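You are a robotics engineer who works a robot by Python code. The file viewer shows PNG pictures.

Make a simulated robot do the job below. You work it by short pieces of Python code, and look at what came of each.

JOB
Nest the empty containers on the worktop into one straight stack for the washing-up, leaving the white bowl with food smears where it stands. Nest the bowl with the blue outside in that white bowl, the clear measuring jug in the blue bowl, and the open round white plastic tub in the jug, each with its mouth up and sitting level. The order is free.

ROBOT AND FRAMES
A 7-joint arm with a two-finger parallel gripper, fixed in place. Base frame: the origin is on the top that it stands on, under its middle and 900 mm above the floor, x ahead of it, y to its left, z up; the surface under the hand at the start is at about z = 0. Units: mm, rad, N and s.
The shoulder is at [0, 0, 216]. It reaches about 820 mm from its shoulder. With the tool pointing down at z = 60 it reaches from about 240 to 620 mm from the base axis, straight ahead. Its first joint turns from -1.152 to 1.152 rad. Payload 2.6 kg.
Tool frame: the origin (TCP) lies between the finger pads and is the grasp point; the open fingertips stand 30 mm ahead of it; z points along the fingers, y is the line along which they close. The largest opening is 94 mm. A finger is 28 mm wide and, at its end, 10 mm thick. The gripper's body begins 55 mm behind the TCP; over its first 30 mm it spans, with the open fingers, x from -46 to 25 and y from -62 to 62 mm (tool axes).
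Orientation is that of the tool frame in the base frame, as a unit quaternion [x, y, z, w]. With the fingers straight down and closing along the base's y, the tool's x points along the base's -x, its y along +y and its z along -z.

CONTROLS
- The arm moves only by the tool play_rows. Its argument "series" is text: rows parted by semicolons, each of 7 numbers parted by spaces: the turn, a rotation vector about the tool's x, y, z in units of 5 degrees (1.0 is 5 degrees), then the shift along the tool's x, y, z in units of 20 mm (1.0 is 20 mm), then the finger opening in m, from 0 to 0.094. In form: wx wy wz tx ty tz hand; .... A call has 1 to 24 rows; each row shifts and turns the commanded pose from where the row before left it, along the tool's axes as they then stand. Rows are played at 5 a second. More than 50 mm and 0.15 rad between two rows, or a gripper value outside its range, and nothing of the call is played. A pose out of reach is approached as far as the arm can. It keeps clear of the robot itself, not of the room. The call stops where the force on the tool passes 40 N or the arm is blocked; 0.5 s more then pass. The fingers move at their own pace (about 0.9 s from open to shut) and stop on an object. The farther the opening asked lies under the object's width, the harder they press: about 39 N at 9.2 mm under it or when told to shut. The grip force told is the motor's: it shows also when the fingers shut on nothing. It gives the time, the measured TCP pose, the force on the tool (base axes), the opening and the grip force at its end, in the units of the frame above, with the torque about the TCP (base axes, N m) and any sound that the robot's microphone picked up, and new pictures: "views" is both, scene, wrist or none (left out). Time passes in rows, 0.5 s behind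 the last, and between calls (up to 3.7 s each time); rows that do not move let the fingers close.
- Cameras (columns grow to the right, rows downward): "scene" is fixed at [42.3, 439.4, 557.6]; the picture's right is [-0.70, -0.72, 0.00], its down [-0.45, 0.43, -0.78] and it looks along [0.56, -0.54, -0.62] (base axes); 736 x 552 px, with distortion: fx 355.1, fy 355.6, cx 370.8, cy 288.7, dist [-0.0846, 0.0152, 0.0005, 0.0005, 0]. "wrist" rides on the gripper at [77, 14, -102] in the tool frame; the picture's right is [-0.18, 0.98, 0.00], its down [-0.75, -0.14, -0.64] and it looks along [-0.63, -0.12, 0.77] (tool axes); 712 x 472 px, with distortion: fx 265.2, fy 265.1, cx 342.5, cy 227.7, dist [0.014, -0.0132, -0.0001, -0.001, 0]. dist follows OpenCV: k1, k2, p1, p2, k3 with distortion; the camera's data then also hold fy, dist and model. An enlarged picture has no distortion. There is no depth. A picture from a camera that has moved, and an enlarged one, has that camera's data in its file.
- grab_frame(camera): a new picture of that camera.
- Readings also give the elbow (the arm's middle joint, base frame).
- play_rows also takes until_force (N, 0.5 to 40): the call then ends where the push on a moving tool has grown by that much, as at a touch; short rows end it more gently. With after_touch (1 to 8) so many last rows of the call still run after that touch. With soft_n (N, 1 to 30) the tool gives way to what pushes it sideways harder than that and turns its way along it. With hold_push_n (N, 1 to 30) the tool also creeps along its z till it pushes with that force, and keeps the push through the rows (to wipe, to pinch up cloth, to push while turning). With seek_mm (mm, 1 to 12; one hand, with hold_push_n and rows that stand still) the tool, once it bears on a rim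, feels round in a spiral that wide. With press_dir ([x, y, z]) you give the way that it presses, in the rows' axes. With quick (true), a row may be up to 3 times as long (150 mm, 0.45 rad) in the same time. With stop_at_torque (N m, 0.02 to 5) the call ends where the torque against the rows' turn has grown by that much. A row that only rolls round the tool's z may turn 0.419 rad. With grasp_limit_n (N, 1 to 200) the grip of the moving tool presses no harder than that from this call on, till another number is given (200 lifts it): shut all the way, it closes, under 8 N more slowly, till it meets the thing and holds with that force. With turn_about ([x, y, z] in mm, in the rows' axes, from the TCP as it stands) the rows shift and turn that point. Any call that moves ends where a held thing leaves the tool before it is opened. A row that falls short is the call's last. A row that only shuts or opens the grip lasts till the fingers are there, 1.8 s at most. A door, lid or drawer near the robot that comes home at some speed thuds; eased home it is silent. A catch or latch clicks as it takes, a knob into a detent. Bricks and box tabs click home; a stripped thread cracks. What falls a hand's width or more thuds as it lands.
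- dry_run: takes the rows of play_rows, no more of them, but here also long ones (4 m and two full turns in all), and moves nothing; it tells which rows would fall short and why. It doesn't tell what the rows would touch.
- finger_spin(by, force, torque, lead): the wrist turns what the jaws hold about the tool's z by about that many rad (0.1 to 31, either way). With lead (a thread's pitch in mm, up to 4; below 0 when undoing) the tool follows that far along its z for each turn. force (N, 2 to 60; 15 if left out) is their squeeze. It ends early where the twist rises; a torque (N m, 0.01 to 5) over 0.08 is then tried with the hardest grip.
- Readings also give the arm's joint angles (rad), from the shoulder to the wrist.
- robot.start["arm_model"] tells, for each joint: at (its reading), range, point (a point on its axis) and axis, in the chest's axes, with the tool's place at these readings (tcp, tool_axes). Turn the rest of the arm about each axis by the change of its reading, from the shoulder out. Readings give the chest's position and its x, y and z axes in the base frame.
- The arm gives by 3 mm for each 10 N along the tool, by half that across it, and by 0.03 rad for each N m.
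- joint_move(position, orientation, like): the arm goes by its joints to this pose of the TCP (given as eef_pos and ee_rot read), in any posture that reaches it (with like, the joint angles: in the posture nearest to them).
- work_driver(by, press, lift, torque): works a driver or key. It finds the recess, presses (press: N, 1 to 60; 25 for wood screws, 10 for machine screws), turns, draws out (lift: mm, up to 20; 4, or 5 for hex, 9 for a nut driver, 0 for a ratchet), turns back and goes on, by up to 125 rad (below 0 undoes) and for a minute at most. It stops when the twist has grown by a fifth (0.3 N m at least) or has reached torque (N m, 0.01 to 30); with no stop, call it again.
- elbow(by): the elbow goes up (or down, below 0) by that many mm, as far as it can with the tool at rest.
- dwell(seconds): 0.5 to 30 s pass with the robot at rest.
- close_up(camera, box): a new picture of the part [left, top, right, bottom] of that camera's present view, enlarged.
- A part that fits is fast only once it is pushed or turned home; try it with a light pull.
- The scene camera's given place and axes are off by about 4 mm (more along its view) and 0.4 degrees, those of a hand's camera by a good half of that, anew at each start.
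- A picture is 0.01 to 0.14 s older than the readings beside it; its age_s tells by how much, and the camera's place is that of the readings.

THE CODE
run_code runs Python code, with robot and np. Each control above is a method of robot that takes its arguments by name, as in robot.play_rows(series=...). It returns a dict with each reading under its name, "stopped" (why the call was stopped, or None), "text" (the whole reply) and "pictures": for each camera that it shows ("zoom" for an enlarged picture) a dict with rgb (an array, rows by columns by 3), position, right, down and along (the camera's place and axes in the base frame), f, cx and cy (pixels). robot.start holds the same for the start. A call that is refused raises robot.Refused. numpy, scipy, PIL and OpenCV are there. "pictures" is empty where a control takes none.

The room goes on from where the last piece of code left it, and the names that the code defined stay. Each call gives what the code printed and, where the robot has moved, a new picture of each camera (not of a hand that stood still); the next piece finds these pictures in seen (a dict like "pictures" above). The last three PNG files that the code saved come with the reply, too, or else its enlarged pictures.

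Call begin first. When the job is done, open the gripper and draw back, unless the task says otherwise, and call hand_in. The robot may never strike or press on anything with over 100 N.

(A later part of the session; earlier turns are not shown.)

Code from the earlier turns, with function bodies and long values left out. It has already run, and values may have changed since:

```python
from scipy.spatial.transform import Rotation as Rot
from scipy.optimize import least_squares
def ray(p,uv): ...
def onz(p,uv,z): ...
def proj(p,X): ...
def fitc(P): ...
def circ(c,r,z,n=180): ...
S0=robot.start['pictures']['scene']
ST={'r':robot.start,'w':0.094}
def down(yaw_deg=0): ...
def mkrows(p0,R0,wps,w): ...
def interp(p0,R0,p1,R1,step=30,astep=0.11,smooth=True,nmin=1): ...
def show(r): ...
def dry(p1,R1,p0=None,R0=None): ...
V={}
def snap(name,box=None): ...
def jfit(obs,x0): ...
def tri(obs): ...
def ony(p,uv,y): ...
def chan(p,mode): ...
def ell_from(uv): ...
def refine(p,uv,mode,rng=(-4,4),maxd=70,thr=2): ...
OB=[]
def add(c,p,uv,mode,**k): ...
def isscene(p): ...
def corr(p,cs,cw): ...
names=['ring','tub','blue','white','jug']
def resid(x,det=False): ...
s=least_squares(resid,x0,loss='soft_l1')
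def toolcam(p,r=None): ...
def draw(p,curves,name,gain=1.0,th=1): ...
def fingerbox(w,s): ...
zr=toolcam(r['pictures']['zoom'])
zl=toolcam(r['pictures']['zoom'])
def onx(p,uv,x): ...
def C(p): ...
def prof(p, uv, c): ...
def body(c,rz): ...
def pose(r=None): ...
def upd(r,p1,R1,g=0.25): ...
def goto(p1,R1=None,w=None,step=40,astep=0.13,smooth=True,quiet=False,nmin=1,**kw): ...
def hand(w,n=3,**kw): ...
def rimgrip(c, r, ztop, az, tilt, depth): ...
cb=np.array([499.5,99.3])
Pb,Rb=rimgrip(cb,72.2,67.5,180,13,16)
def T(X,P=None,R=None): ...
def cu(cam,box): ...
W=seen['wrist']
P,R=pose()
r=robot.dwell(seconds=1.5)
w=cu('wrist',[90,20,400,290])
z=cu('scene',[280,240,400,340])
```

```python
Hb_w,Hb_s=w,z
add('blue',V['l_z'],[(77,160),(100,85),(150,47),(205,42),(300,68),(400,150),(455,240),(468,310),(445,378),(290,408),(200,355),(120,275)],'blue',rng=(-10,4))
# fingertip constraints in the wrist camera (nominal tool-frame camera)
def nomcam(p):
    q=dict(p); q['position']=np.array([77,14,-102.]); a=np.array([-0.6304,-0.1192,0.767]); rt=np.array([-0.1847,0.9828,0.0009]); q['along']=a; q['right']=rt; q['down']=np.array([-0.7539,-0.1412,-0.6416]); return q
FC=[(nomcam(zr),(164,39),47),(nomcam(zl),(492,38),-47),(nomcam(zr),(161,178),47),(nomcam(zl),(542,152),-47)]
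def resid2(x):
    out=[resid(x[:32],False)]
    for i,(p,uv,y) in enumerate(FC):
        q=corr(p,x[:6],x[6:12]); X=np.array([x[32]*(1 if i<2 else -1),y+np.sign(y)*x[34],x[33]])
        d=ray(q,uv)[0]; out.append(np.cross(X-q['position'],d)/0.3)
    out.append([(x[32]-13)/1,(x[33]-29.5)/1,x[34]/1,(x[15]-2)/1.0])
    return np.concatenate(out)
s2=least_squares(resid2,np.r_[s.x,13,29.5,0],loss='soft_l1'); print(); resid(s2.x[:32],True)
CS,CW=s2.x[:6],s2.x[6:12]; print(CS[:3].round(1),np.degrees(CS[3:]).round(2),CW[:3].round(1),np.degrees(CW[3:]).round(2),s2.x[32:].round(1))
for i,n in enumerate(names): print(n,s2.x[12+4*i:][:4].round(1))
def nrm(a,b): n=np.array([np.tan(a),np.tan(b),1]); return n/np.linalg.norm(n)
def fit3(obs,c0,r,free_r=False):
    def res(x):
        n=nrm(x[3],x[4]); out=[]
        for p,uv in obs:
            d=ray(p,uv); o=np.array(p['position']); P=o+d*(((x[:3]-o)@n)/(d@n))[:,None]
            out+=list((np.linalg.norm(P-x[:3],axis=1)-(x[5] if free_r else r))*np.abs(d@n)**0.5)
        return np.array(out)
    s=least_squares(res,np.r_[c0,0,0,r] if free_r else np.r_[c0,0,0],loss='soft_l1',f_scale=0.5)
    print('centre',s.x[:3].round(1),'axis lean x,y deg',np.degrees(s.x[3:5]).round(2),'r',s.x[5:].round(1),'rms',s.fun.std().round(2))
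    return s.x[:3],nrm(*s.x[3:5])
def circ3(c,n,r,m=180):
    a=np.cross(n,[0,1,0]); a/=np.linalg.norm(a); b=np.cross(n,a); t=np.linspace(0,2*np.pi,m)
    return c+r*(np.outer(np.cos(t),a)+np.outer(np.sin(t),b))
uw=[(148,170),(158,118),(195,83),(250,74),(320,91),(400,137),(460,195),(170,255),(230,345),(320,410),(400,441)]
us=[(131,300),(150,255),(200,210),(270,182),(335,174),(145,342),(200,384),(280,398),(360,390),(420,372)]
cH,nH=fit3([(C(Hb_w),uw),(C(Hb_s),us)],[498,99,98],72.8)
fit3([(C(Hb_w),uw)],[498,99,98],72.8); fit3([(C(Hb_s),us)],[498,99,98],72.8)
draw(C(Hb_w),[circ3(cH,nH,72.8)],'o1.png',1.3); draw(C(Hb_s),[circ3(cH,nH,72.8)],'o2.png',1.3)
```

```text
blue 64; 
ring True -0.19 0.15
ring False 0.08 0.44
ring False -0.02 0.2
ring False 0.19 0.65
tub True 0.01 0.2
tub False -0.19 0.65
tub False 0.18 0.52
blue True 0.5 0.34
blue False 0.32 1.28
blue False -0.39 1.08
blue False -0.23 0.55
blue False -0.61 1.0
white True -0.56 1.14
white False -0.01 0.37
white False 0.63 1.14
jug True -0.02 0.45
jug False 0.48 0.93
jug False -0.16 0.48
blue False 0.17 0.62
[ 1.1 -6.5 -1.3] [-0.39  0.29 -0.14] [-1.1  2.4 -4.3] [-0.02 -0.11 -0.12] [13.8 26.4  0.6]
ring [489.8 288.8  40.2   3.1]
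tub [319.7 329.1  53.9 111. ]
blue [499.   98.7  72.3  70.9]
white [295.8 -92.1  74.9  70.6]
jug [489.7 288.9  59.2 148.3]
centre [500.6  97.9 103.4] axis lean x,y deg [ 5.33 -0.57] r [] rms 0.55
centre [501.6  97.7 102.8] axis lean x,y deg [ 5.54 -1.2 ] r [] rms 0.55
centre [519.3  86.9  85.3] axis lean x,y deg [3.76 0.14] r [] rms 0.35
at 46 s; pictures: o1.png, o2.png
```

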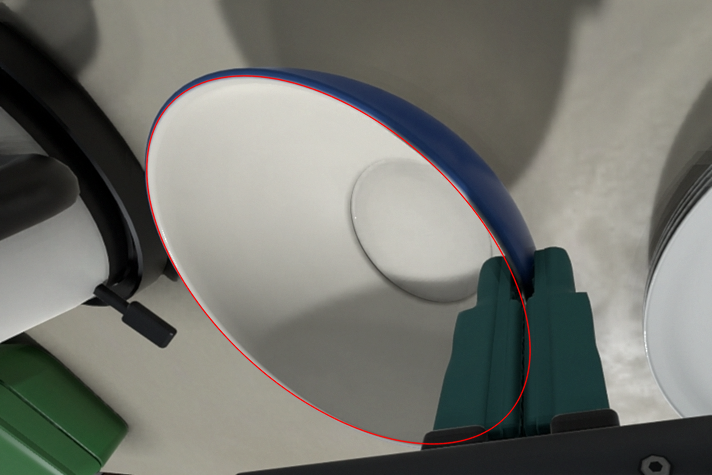

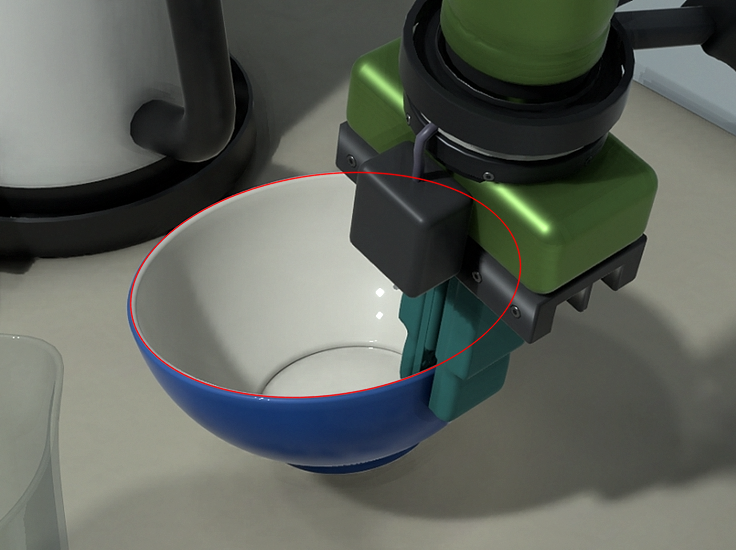

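```python
cw=np.array([295.8,-92.1]); cj=np.array([489.8,288.8]); ct=np.array([319.6,329.0])
Pm,Rm=pose(r)
P,R=pose(); print(P,Pm)
Pm=(P+Pm)/2; Rm=R*Rot.from_rotvec(0.7*(R.inv()*Rm).as_rotvec())
c_t=Rm.inv().apply(cH-Pm); n_t=Rm.inv().apply(nH); print(c_t,n_t)
def level(R,n_t):
    n=R.apply(n_t); v=np.cross(n,[0,0,1]); return Rot.from_rotvec(v/np.linalg.norm(v)*np.arcsin(np.linalg.norm(v)))*R
Rl0=level(R,n_t)
Rp=Rot.from_euler('z',-90,degrees=True)*Rl0
def tcp_for(c,R): return np.array(c)-R.apply(c_t)
print(tcp_for([*cw,88],Rp)); print(dry(tcp_for([*cw,88],Rp),Rp))
goto(tcp_for([499,99,175],Rl0),Rl0,step=20,quiet=True)
goto(tcp_for([*cw,175],Rp),Rp,step=25,astep=0.1,quiet=True)
goto(tcp_for([*cw,128],Rp),Rp,step=12)
r=robot.dwell(seconds=1.0); show(r)
w=cu('wrist',[90,20,400,290]); z=cu('scene',[405,240,535,350])
```

```text
[425.49093409  98.88867188 121.38135445] [426.3  98.5 121.6]
[  0.76898919 -68.87379906  34.07247107] [ 0.00684564 -0.31002688 -0.95070314]
[296.68839328 -16.05679842  99.03481203]
every row is in reach
aim [296.7 -16.1 139. ] rot err [ 0.    0.06 -0.04]
{'t': 54.4, 'eef_pos': [299.2, -16.0, 139.8], 'ee_rot': [0.0, 0.988, -0.157, -0.004], 'force': [0.3, -0.1, -3.0], 'ft_torque': [0.24, -0.03, -0.03], 'width': 5.3, 'gripper_force': 39.1, 'stopped': None}
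    joint angles: [0.099, 0.099, 0.265, 2.227, -0.719, 1.08, 0.152] | elbow: [57.8, 1.6, 523.6] | joints allow a turn about the tool's z of: [2.793, -3.142]
{'t': 55.4, 'eef_pos': [299.2, -15.9, 140.1], 'ee_rot': [0.0, 0.988, -0.157, -0.003], 'force': [0.0, -0.7, -3.7], 'ft_torque': [0.25, -0.05, -0.01], 'width': 5.3, 'gripper_force': 38.6, 'stopped': None}
    mean force: [0.3, -0.02, -3.16] | joint angles: [0.099, 0.099, 0.265, 2.227, -0.719, 1.082, 0.15] | elbow: [57.8, 1.6, 523.6]
at 55 s; pictures: scene, wrist, 086_zoom.png, 087_zoom.png
```

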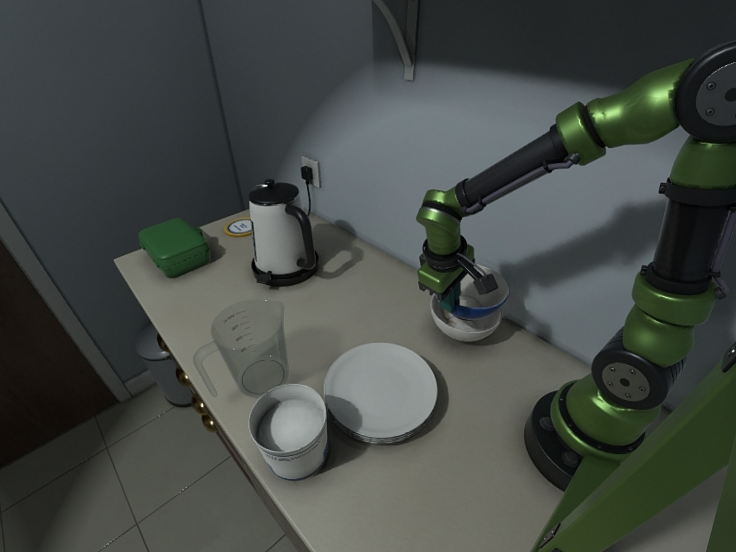

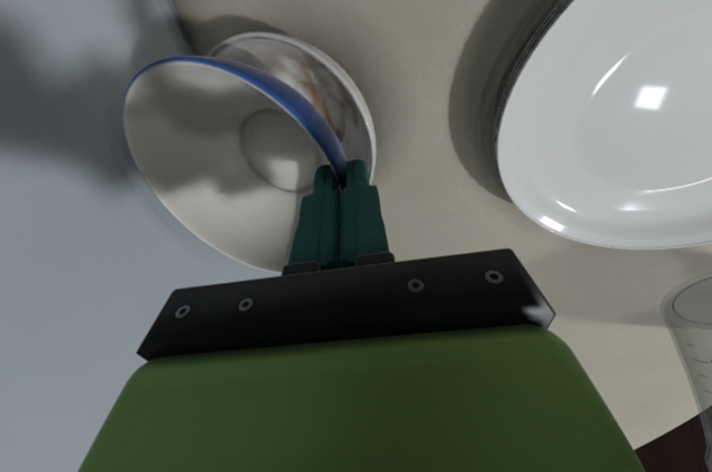

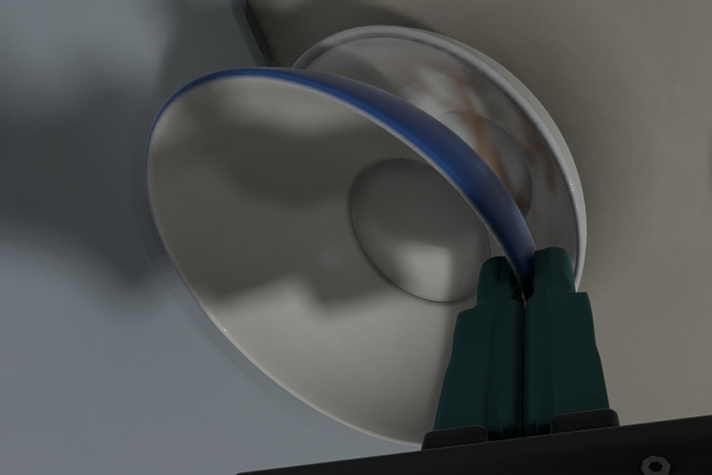

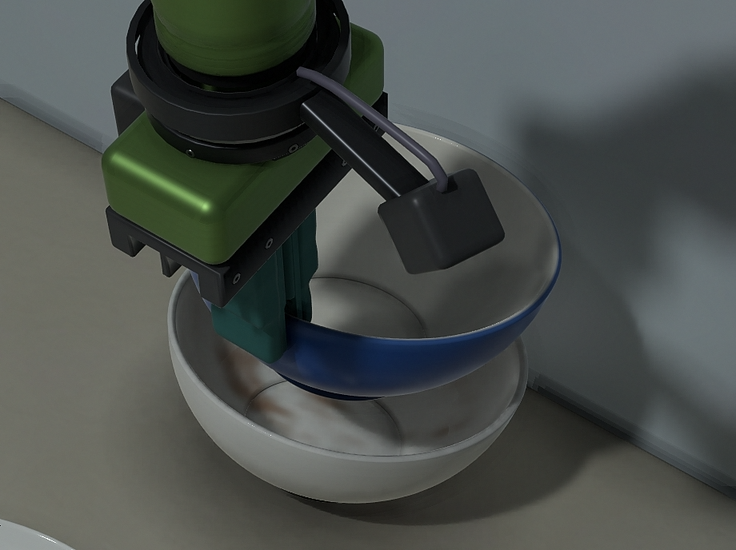

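```python
us=[(292,319),(340,333),(400,338),(460,333),(515,313),(550,280),(558,245),(540,205),(490,160),(420,129)]
c1,n1=fit3([(C(w),uw),(C(z),us)],[296,-92,128],72.8)
ww=[(293,68),(320,42),(380,25),(450,38),(520,88),(565,150),(586,220),(582,280)]
ws=[(168,315),(176,285),(527,372),(515,410),(470,447),(390,463),(300,448),(220,405),(180,355)]
print(jfit([(C(w),ww),(C(z),ws)],[296,-92,75,68]))
draw(C(w),[circ3(c1,n1,72.8),circ(cw,74.9,70),circ(c1[:2],74.9,70)],'o1.png',1.5); draw(C(z),[circ3(c1,n1,72.8),circ(cw,74.9,70),circ(c1[:2],74.9,70)],'o2.png',1.5)
print(pose()[0], w['position']-pose()[1].apply([77,14,-102]))
```

```text
centre [296.2 -89.8 132.6] axis lean x,y deg [2.04 0.12] r [] rms 0.71
(array([292.9, -88.6,  73.5,  73.6]), 0.52)
[297.31629496 -16.04259881 139.22610902] [296.60600398 -16.08952982 139.72094676]
at 55 s; pictures: o1.png, o2.png
```

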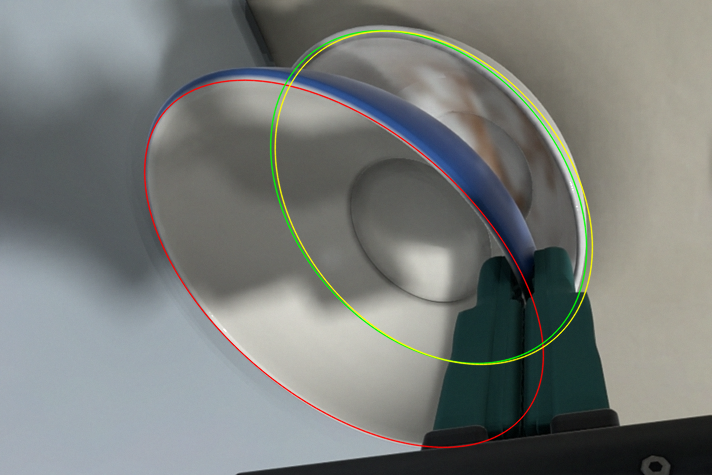

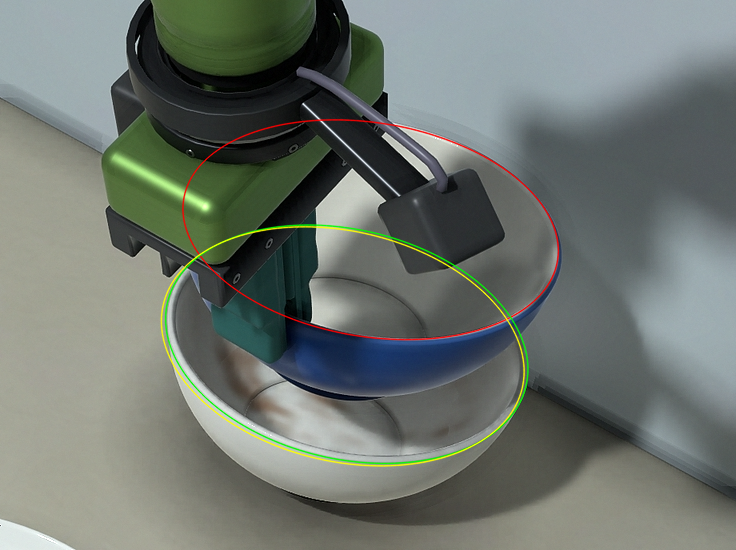

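```python
P,R=pose()
R2=Rot.from_euler('y',-0.6,degrees=True)*R
goto(P+[-1.8,0.3,-28],R2,step=8,until_force=3)
P,R=pose()
goto(P+[0,0,-20],R,step=1.5,smooth=False,until_force=2)
r=robot.dwell(seconds=1.5); show(r)
w=cu('wrist',[90,20,400,290]); z=cu('scene',[405,250,525,350])
```

```text
aim [295.5 -15.7 111.2] rot err [0.12 0.19 0.04]
{'t': 57.1, 'eef_pos': [295.8, -15.1, 112.0], 'ee_rot': [0.0, 0.988, -0.156, 0.0], 'force': [-0.2, -0.5, -4.1], 'ft_torque': [0.26, 0.0, 0.02], 'width': 5.3, 'gripper_force': 38.9, 'stopped': None}
    joint angles: [0.089, 0.162, 0.258, 2.272, -0.744, 0.967, 0.262] | elbow: [78.6, 0.8, 519.9] | joints allow a turn about the tool's z of: [2.793, -3.316]
aim [295.6 -15.6  91.4] rot err [-0.03  0.26  0.01]
{'t': 58.9, 'eef_pos': [296.2, -15.0, 103.8], 'ee_rot': [0.0, 0.988, -0.157, -0.001], 'force': [0.3, -0.5, -2.7], 'ft_torque': [0.22, 0.07, -0.03], 'width': 5.3, 'gripper_force': 39.2, 'stopped': "stopped in row 6: the force on the tool changed by as much as was asked; the commanded pose now lies on the row's line, as far along as the tool got"}
    joint angles: [0.084, 0.18, 0.257, 2.276, -0.75, 0.949, 0.288] | elbow: [80.7, 0.7, 517.5] | joints allow a turn about the tool's z of: [2.793, -3.316] | stopped in row 6: the force on the tool changed by as much as was asked; the commanded pose now lies on the row's line, as far along as the tool got
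{'t': 60.4, 'eef_pos': [296.3, -15.0, 103.8], 'ee_rot': [0.0, 0.988, -0.157, -0.001], 'force': [0.3, 0.5, -2.6], 'ft_torque': [0.23, 0.04, -0.01], 'width': 5.3, 'gripper_force': 39.1, 'stopped': None}
    mean force: [-0.13, 0.25, -2.56] | joint angles: [0.084, 0.18, 0.257, 2.278, -0.752, 0.948, 0.29] | elbow: [80.7, 0.7, 517.5]
at 60 s; pictures: scene, wrist, 092_zoom.png, 093_zoom.png
```

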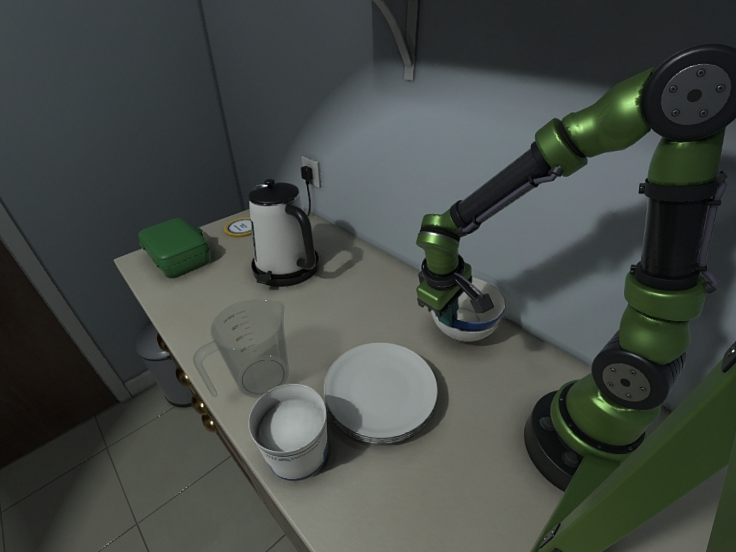

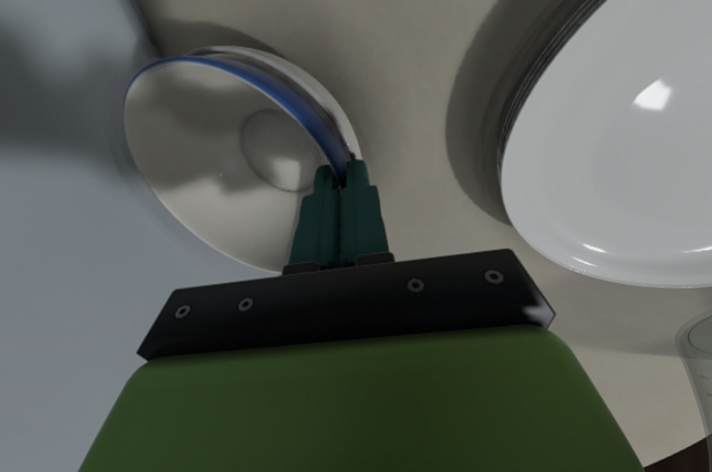

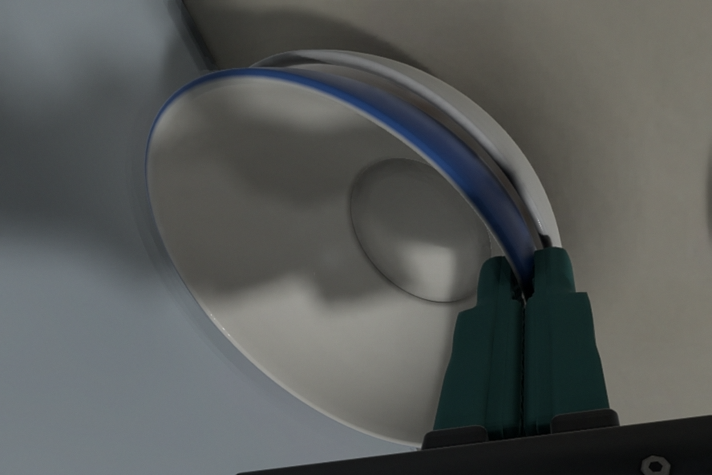

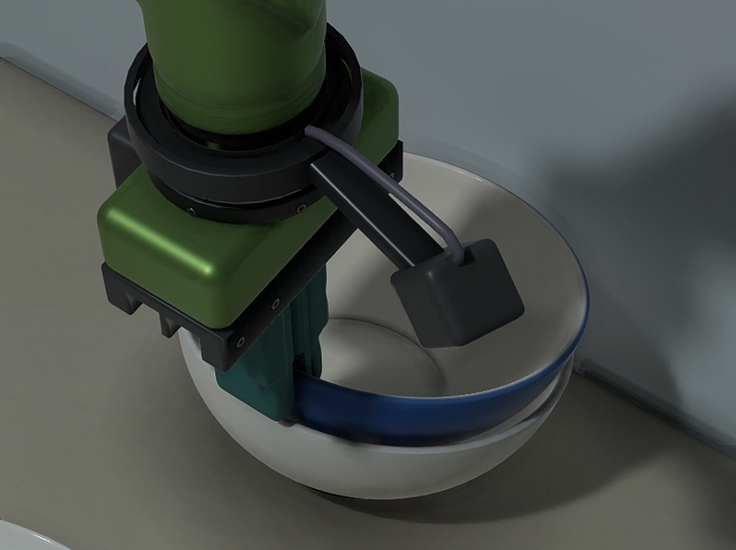

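```python
def feel(n=3,s=0.5):
    F=[];Tq=[]
    for i in range(n):
        r=robot.dwell(seconds=s); F.append(r['mean force']); Tq.append(r['ft_torque'])
    print('  pos',r['eef_pos'],'F',np.mean(F,0).round(2),'T',np.mean(Tq,0).round(3),'w',r['width'],r['gripper_force'])
    return np.mean(F,0),np.mean(Tq,0)
P,R=pose()
goto(P+[1.0,0,-1],R,quiet=True); F,Tq=feel()
for i in range(4):
    if F[2]>-0.8: break
    P,R=pose(); goto(P+[0,0,-1.0],R,quiet=True); F,Tq=feel()
z=cu('scene',[405,250,525,350])
```

```text
pos [296.1, -15.4, 105.6] F [0.08 0.86 0.13] T [ 0.253  0.1   -0.013] w 5.3 38.9
at 62 s; pictures: scene, wrist, 099_zoom.png
```

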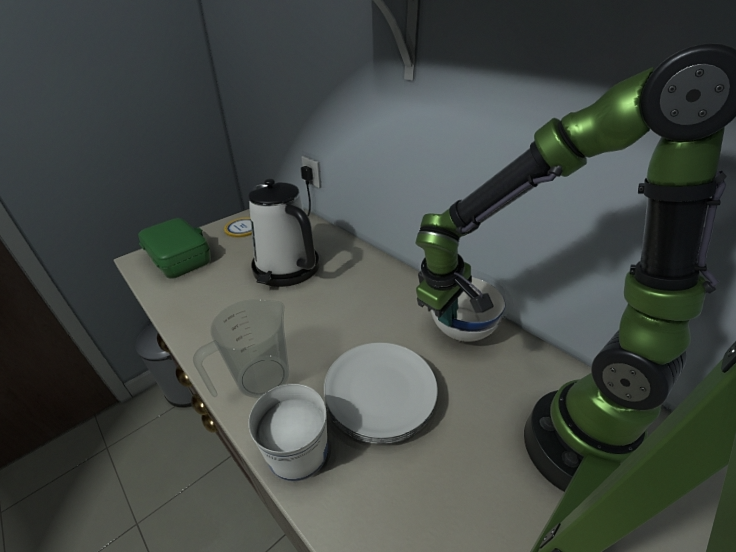

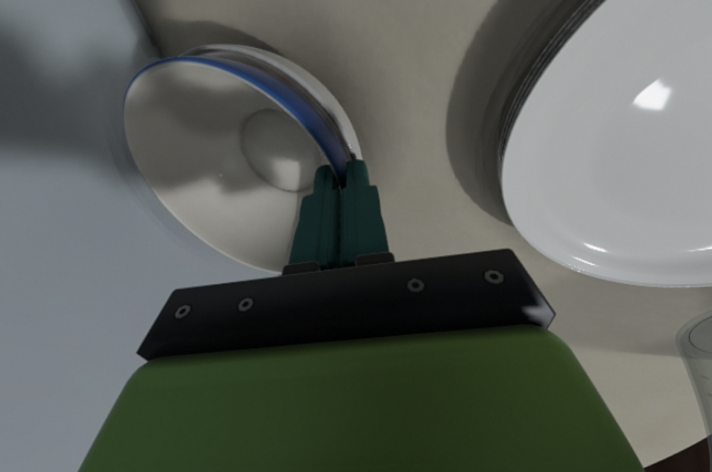

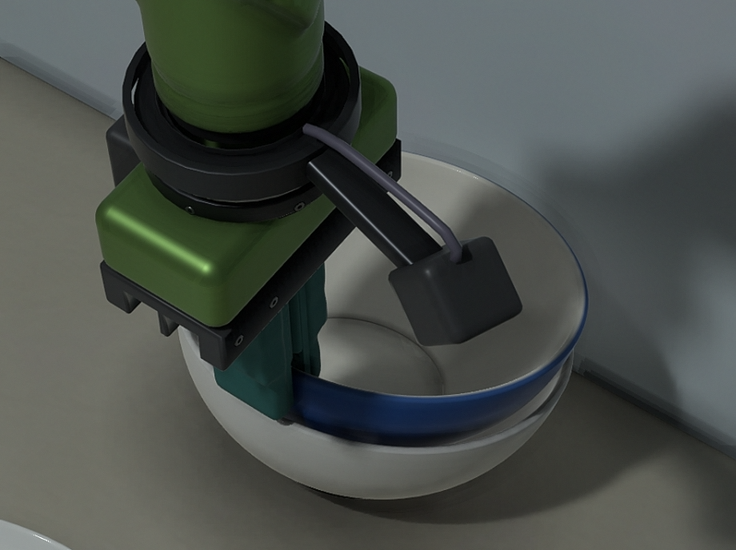

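```python
P,R=pose()
goto(P+[0,0,1.2],R,quiet=True); feel(2)
hand(0.018,n=3); feel(2)
P,R=pose()
goto(P-40*R.apply([0,0,1]),R,step=10,until_force=4)
goto([285,-50,215],down(0),w=0.060)
wz=cu('wrist',[190,30,420,215]); z=cu('scene',[412,262,522,350])
```

```text
pos [296.0, -15.2, 105.6] F [ 0.07  0.04 -2.44] T [0.215 0.035 0.03 ] w 5.3 38.5
{'t': 64.7, 'eef_pos': [297.6, -15.8, 104.8], 'ee_rot': [0.0, 0.988, -0.156, 0.0], 'force': [-1.0, 0.1, 0.0], 'ft_torque': [0.02, 0.01, 0.0], 'width': 18.1, 'gripper_force': 0.1, 'stopped': None}
    mean force: [0.06, 0.09, -0.61] | joint angles: [0.086, 0.183, 0.255, 2.272, -0.752, 0.949, 0.286] | elbow: [83.1, -0.5, 518.0] | joints allow a turn about the tool's z of: [2.793, -3.316]
  pos [297.6, -15.8, 104.7] F [-0.12 -0.08  0.02] T [-0.005 -0.025  0.   ] w 18.1 0.2
aim [296.9  -3.  142.9] rot err [ 0.06 -0.08  0.01]
{'t': 67.9, 'eef_pos': [296.1, -2.5, 144.0], 'ee_rot': [0.0, 0.988, -0.156, 0.0], 'force': [0.2, 0.1, 0.2], 'ft_torque': [-0.01, -0.03, -0.01], 'width': 18.1, 'gripper_force': 0.1, 'stopped': None}
    joint angles: [0.072, 0.093, 0.279, 2.222, -0.716, 1.105, 0.173] | elbow: [52.3, 3.2, 522.2] | joints allow a turn about the tool's z of: [2.793, -3.142]
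aim [285. -50. 215.] rot err [ 0.   -0.34  0.  ]
{'t': 69.2, 'eef_pos': [285.1, -51.9, 215.9], 'ee_rot': [0.0, 1.0, 0.0, 0.003], 'force': [0.9, 0.2, 0.0], 'ft_torque': [-0.03, -0.02, 0.0], 'width': 60.4, 'gripper_force': 0.0, 'stopped': None}
    joint angles: [0.262, -0.094, 0.077, 2.121, -0.354, 1.306, -0.555] | elbow: [3.4, 0.3, 528.2] | joints allow a turn about the tool's z of: [3.491, -2.443]
at 69 s; pictures: scene, wrist, 109_zoom.png, 110_zoom.png
```

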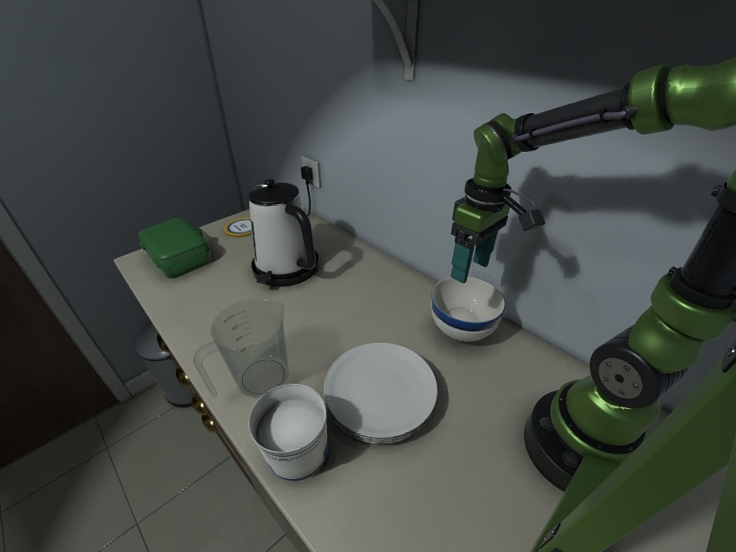

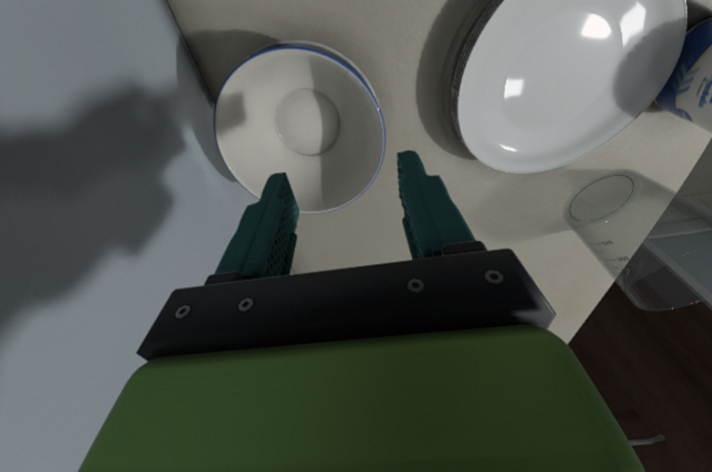

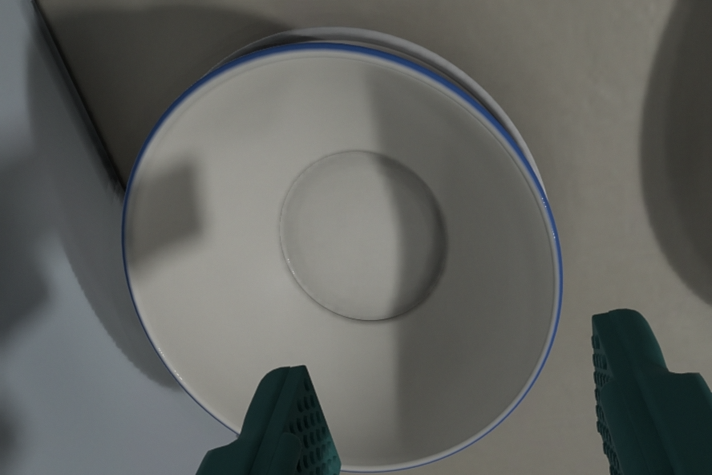

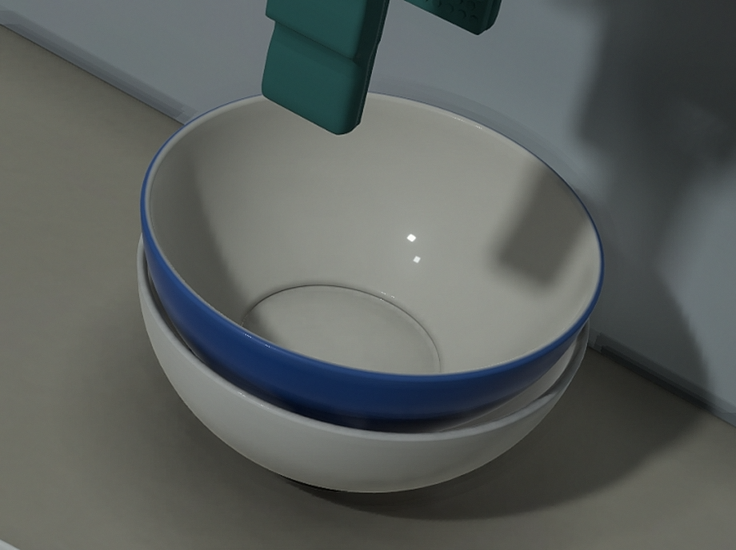

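```python
us=[(145,205),(165,150),(215,112),(400,96),(480,125),(560,185),(601,255),(590,310),(530,355),(420,376),(300,358),(210,305),(160,250)]
uw2=[(124,240),(140,160),(200,85),(310,46),(420,68),(510,140),(555,235),(555,330),(505,415),(400,468),(190,390),(140,315)]
qs=refine(z,us,'blue',rng=(-6,6),maxd=45); qw=refine(wz,uw2,'blue',rng=(-6,6),maxd=45)
print('now'); cB,nB=fit3([(C(z),qs),(C(wz),qw)],[296,-92,90],72.5,True)
fit3([(C(z),qs)],[296,-92,90],72.5); fit3([(C(wz),qw)],[296,-92,90],72.5)
print('start'); fit3([(C(OB[7][1]),OB[7][2]),(C(OB[8][1]),OB[8][2])],[499,99,70],72.5,True)
fit3([(C(OB[7][1]),OB[7][2])],[499,99,70],72.5);fit3([(C(OB[8][1]),OB[8][2])],[499,99,70],72.5)
print('floor',jfit([(C(z),[(243,318),(275,293),(330,285),(390,302),(430,338),(441,365)]),(C(wz),[(279,230),(300,175),(358,150),(420,176),(447,238),(428,297),(372,321),(305,295)])],[296,-92,35,30]))
draw(C(z),[circ(cw,72.5,cB[2]),circ(cw,74.9,69)],'o1.png',1.3)
```

```text
now
centre [297.1 -92.2  95.8] axis lean x,y deg [ 0.46 -0.59] r [73.4] rms 0.13
centre [294.  -86.  101.3] axis lean x,y deg [ 0.52 -0.51] r [] rms 0.07
centre [296.  -91.6  98.9] axis lean x,y deg [ 0.31 -0.98] r [] rms 0.06
start
centre [499.8  99.3  71. ] axis lean x,y deg [0.38 0.1 ] r [72.9] rms 0.48
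centre [497.1 100.7  73.4] axis lean x,y deg [0.22 0.05] r [] rms 0.08
centre [499.4  99.8  74.1] axis lean x,y deg [0.22 0.6 ] r [] rms 0.04
floor (array([297.2, -91.9,  34.8,  36.3]), 0.46)
at 69 s; pictures: o1.png
```

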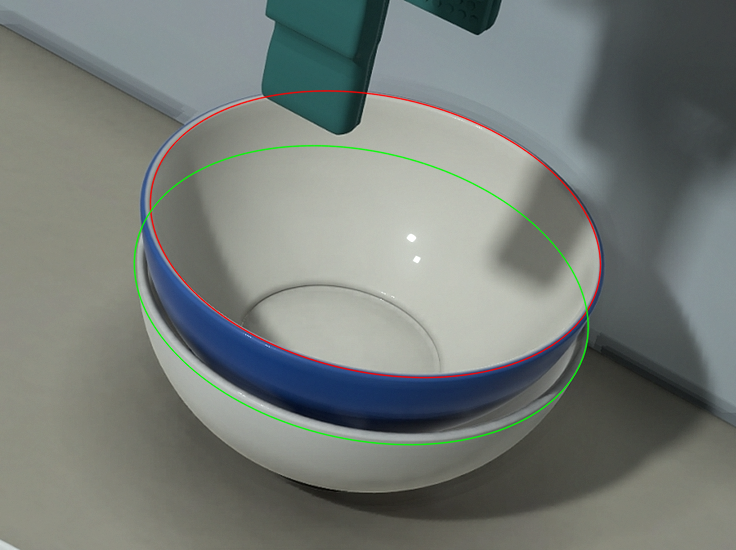

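```python
goto([330,150,250],down(0),quiet=True)
goto([*ct,230],down(0),quiet=True)
goto([*ct,160],down(0),step=20)
w=cu('wrist',[215,20,485,260]); z=cu('scene',[215,330,375,490])
print(jfit([(C(w),refine(w,proj(C(w),circ(ct,54,110,24))[[0,1,2,6,8,10,12,14,16,18]],'bright',rng=(-10,10),maxd=40))],[*ct,54,110]))
draw(C(w),[circ(ct,54,110),T(fingerbox(60,1)),T(fingerbox(60,-1))],'o1.png',1.2); draw(C(z),[circ(ct,54,110),T(fingerbox(60,1)),T(fingerbox(60,-1))],'o2.png',1.2)
```

```text
aim [319.6 329.  160. ] rot err [ 0.11 -0.11 -0.11]
{'t': 74.5, 'eef_pos': [318.4, 328.1, 159.8], 'ee_rot': [0.001, 1.0, 0.001, 0.001], 'force': [-0.9, 0.7, -0.2], 'ft_torque': [-0.02, -0.03, -0.01], 'width': 60.4, 'gripper_force': 0.1, 'stopped': None}
    joint angles: [-0.45, 0.527, 0.485, 1.562, -0.632, 1.318, 0.625] | elbow: [154.7, 89.2, 472.2] | joints allow a turn about the tool's z of: [2.618, -3.84]
(array([239.7, 341.6,   0. , 266.8]), 0.0)
at 75 s; pictures: scene, wrist, o1.png, o2.png
```

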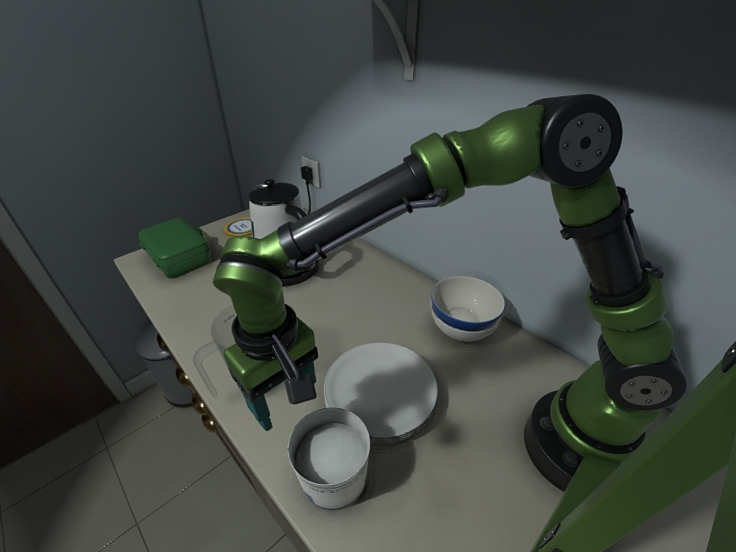

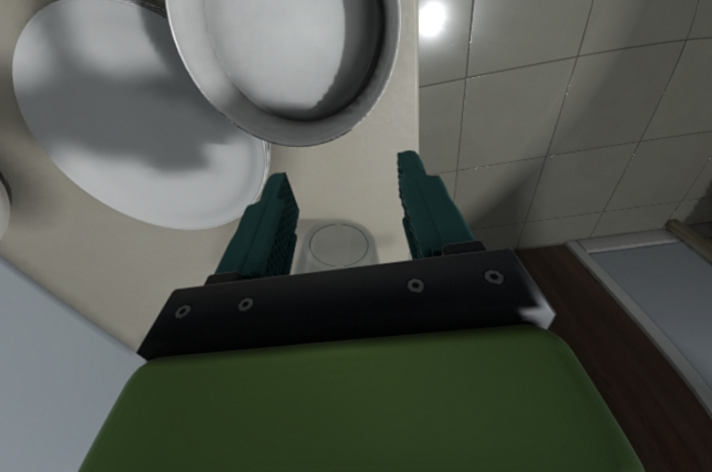

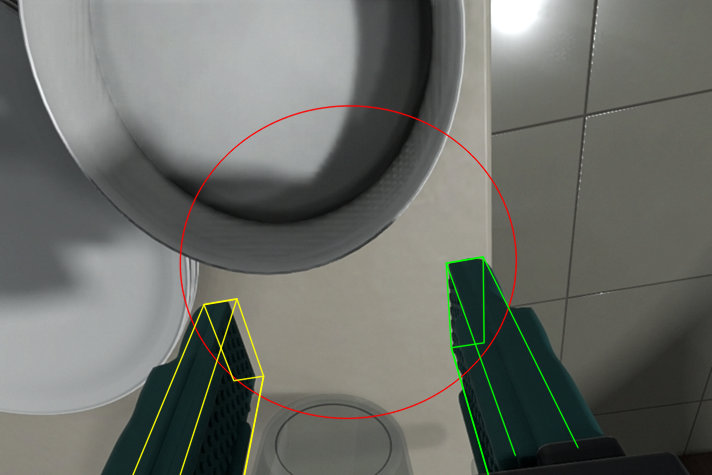

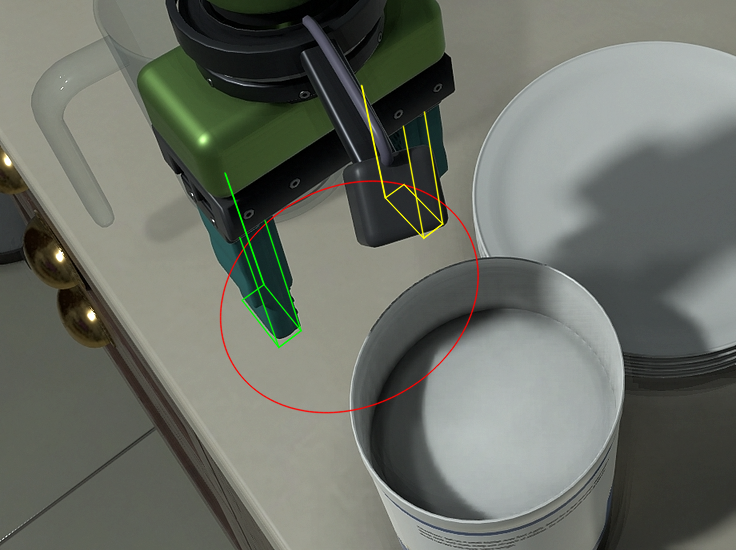

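```python
print(ST['r']['text'])
z1=cu('scene',[270,390,400,520])
goto([*ct,230],down(0),step=20,quiet=True)
goto([235,320,230],down(0),step=25,quiet=True)
r=robot.dwell(seconds=3); print(r['text'])
w=cu('wrist',[240,40,460,230]); z=cu('scene',[270,390,400,520])
```

```text
t: 74.5
eef_pos: [318.4, 328.1, 159.8]
ee_rot: [0.001, 1.0, 0.001, 0.001]
force: [-0.9, 0.7, -0.2]
ft_torque: [-0.02, -0.03, -0.01]
width: 60.4
gripper_force: 0.1
joint angles: [-0.45, 0.527, 0.485, 1.562, -0.632, 1.318, 0.625]
elbow: [154.7, 89.2, 472.2]
joints allow a turn about the tool's z of: [2.618, -3.84]
chest position: [-0.1, -0.2, 214.9]
chest axes: [[1.0, 0.0, 0.0], [0.0, 1.0, 0.0], [0.0, 0.0, 1.0]]
t: 80.8
eef_pos: [234.7, 319.8, 229.6]
ee_rot: [0.001, 1.0, 0.001, 0.001]
force: [0.3, 0.6, 1.1]
mean force: [-0.1, 0.05, -0.12]
ft_torque: [0.02, 0.03, 0.01]
width: 60.4
gripper_force: 0.1
joint angles: [-0.485, 0.253, 0.536, 1.703, -0.552, 1.447, 0.637]
elbow: [81.4, 55.4, 508.5]
chest position: [-0.1, -0.2, 214.9]
chest axes: [[1.0, 0.0, 0.0], [0.0, 1.0, 0.0], [0.0, 0.0, 1.0]]
at 81 s; pictures: scene, wrist, 118_zoom.png, 122_zoom.png, 123_zoom.png
```

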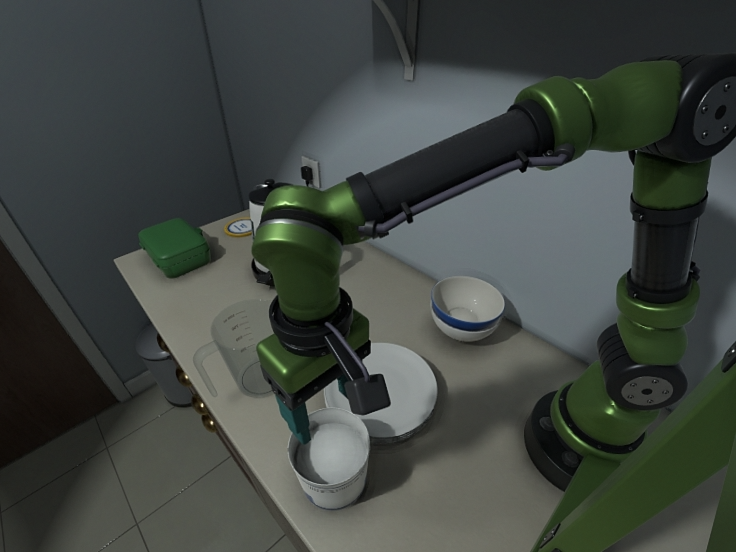

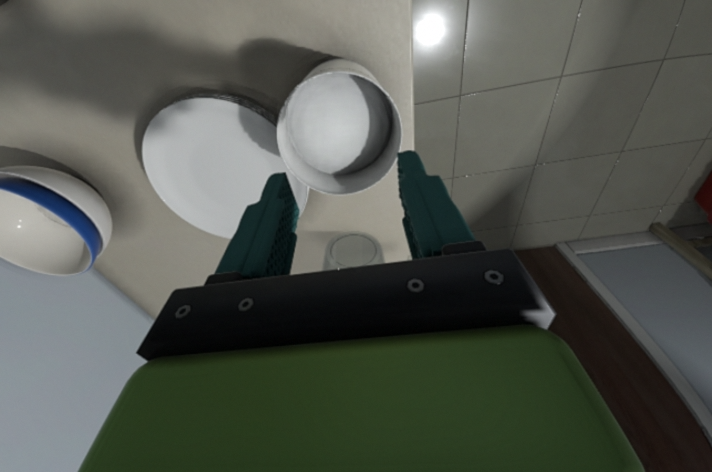

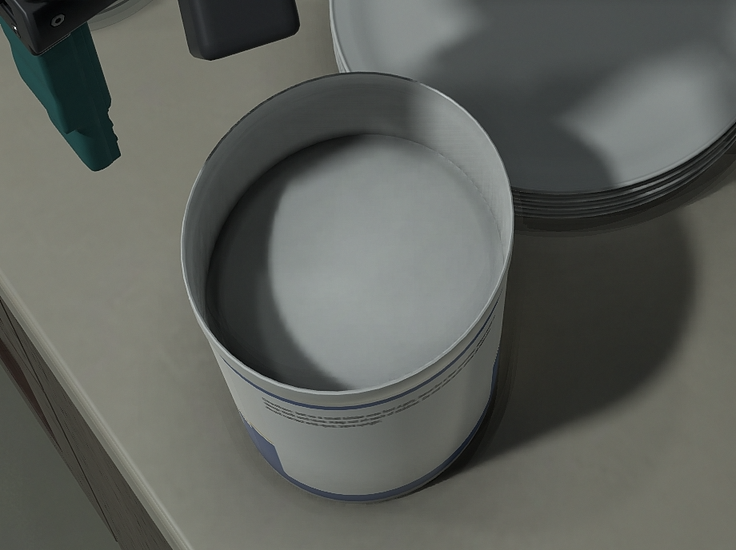

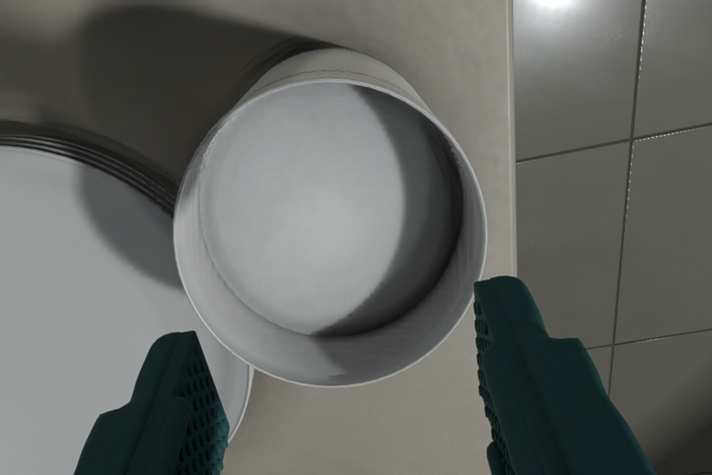

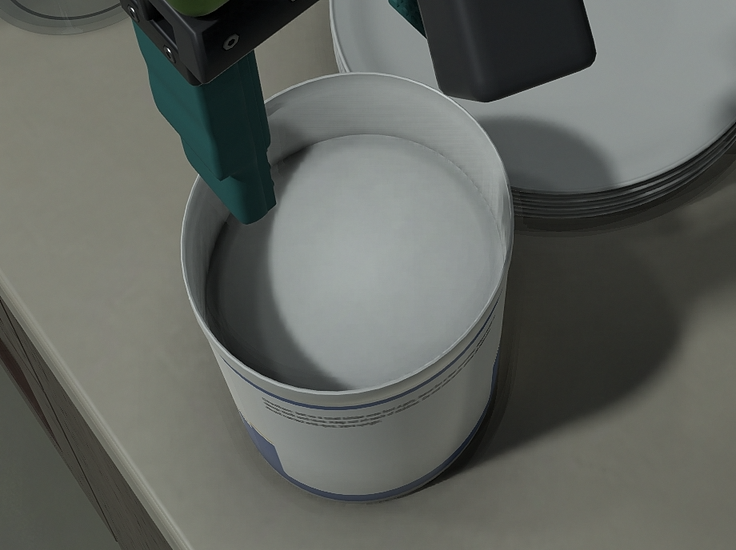

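```python
us=[(182,250),(200,175),(260,102),(350,72),(440,95),(497,150),(513,225),(495,295),(440,360),(345,393),(260,375),(205,325)]
uw3=[(174,235),(193,160),(245,103),(325,80),(405,100),(463,155),(486,235),(470,305),(415,362),(335,386),(255,368),(195,310)]
qs=refine(z1,us,'bright',rng=(-6,4)); qw=refine(w,uw3,'bright',rng=(-6,4))
k,_=jfit([(C(z1),qs),(C(w),qw)],[245,320,54,110]); print(k,_)
print(fitc(onz(C(z1),qs,111)),fitc(onz(C(w),qw,111)))
ct=k[:2].copy()
goto([*ct,160],down(0),step=20)
w=cu('wrist',[215,20,485,260]); z=cu('scene',[260,370,410,520])
draw(C(w),[circ(ct,54,111),T(fingerbox(60,1)),T(fingerbox(60,-1))],'o1.png',1.2); draw(C(z),[circ(ct,54,111),T(fingerbox(60,1)),T(fingerbox(60,-1))],'o2.png',1.2)
```

```text
[246.8 312.7  53.8 110.5] 0.5
(array([246.57466299, 313.08866836]), np.float64(53.57843913537543), np.float64(0.5123614555088531)) (array([246.63564255, 312.39418711]), np.float64(53.98117068087201), np.float64(0.22978702809042476))
aim [246.8 312.7 160. ] rot err [0.11 0.11 0.57]
{'t': 82.4, 'eef_pos': [246.2, 313.2, 160.8], 'ee_rot': [-0.005, 1.0, 0.001, -0.001], 'force': [0.5, -0.3, 0.2], 'ft_torque': [-0.03, -0.04, 0.0], 'width': 60.4, 'gripper_force': 0.0, 'stopped': None}
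    joint angles: [-0.435, 0.356, 0.564, 1.822, -0.548, 1.204, 0.744] | elbow: [111.5, 66.7, 496.4] | joints allow a turn about the tool's z of: [2.443, -4.014]
at 82 s; pictures: scene, wrist, o1.png, o2.png
```

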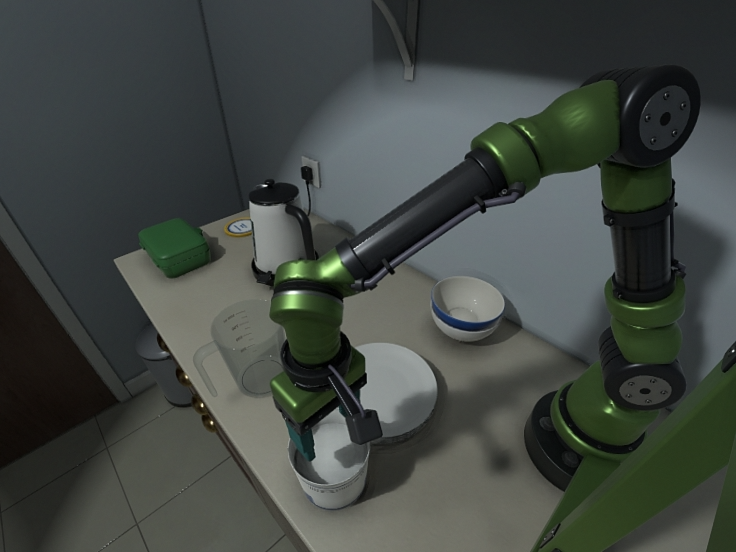

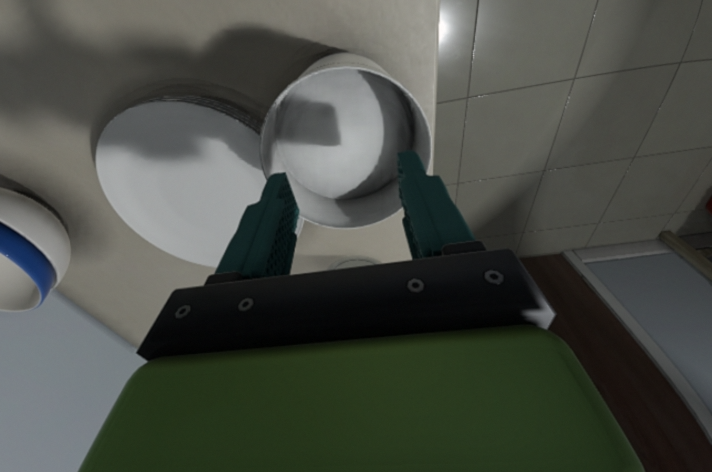

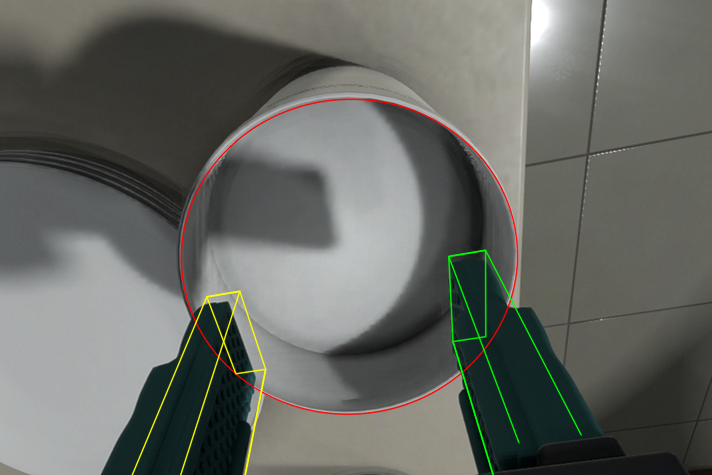

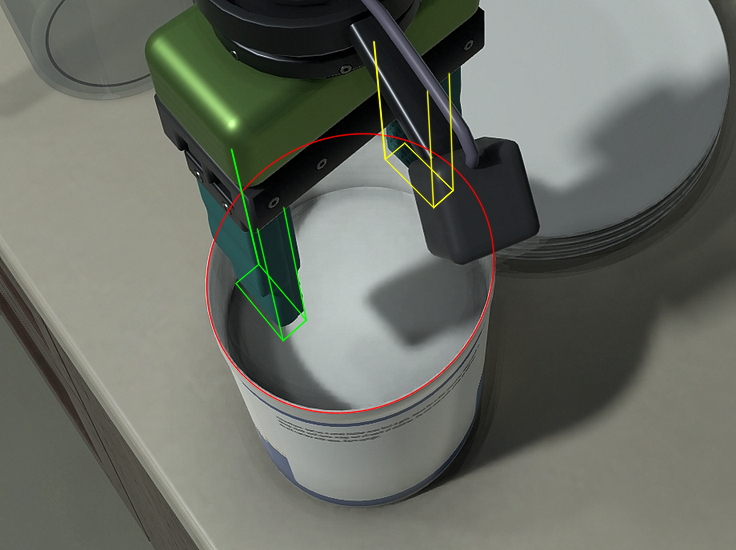

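```python
r=goto([*ct,115.5],down(0),step=10,until_force=3)
if not r['stopped']:
    for wd in (0.070,0.074,0.078,0.082,0.086):
        r=hand(wd,n=2)
        if abs(r['gripper_force'])>8: break
w=cu('wrist',[190,20,510,280]); z=cu('scene',[260,370,410,520])
```

```text
aim [246.8 312.7 115.5] rot err [0.   0.11 0.  ]
{'t': 85.0, 'eef_pos': [246.2, 311.9, 116.2], 'ee_rot': [0.0, 1.0, 0.0, -0.001], 'force': [0.7, 0.3, -0.5], 'ft_torque': [-0.04, -0.02, -0.02], 'width': 60.4, 'gripper_force': 0.1, 'stopped': None}
    joint angles: [-0.464, 0.433, 0.534, 1.881, -0.557, 1.054, 0.846] | elbow: [129.9, 82.1, 486.0] | joints allow a turn about the tool's z of: [2.443, -4.189]
{'t': 85.7, 'eef_pos': [246.2, 311.9, 116.2], 'ee_rot': [0.0, 1.0, 0.0, -0.001], 'force': [0.3, 0.5, 0.9], 'ft_torque': [0.0, -0.01, 0.01], 'width': 70.5, 'gripper_force': 0.0, 'stopped': None}
    mean force: [-0.07, -0.21, 0.06] | joint angles: [-0.464, 0.433, 0.534, 1.881, -0.557, 1.054, 0.846] | elbow: [129.9, 82.1, 486.0] | joints allow a turn about the tool's z of: [2.443, -4.189]
{'t': 86.5, 'eef_pos': [246.2, 311.9, 116.1], 'ee_rot': [0.0, 1.0, 0.0, -0.001], 'force': [-0.1, 0.3, 0.4], 'ft_torque': [-0.01, 0.02, 0.02], 'width': 74.5, 'gripper_force': 0.1, 'stopped': None}
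    mean force: [-0.06, -0.12, -0.1] | joint angles: [-0.464, 0.433, 0.534, 1.881, -0.557, 1.054, 0.846] | elbow: [129.9, 82.1, 486.0] | joints allow a turn about the tool's z of: [2.443, -4.189]
{'t': 87.1, 'eef_pos': [246.2, 311.8, 116.1], 'ee_rot': [0.0, 1.0, 0.0, -0.001], 'force': [-0.1, 0.0, -1.3], 'ft_torque': [-0.03, -0.01, 0.01], 'width': 76.4, 'gripper_force': 0.1, 'stopped': None}
    mean force: [0.06, -0.09, 0.25] | joint angles: [-0.464, 0.433, 0.534, 1.881, -0.557, 1.054, 0.846] | elbow: [129.9, 82.1, 486.0] | joints allow a turn about the tool's z of: [2.443, -4.189]
{'t': 88.5, 'eef_pos': [246.2, 311.9, 116.1], 'ee_rot': [0.0, 1.0, 0.0, -0.001], 'force': [0.5, -0.8, -0.2], 'ft_torque': [0.04, -0.02, 0.03], 'width': 77.8, 'gripper_force': 0.1, 'stopped': None}
    mean force: [-0.11, -0.28, 0.03] | joint angles: [-0.464, 0.433, 0.534, 1.881, -0.557, 1.054, 0.846] | elbow: [129.9, 82.1, 486.0] | joints allow a turn about the tool's z of: [2.443, -4.189]
{'t': 93.9, 'eef_pos': [246.2, 311.8, 116.0], 'ee_rot': [0.0, 1.0, 0.0, -0.001], 'force': [-0.3, 0.7, -0.3], 'ft_torque': [0.01, 0.01, 0.01], 'width': 79.3, 'gripper_force': 0.2, 'stopped': None}
    mean force: [-0.06, 0.12, -0.01] | joint angles: [-0.466, 0.433, 0.532, 1.881, -0.557, 1.054, 0.846] | elbow: [129.9, 82.1, 486.0] | joints allow a turn about the tool's z of: [2.443, -4.189]
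at 94 s; pictures: scene, wrist, 135_zoom.png, 136_zoom.png
```

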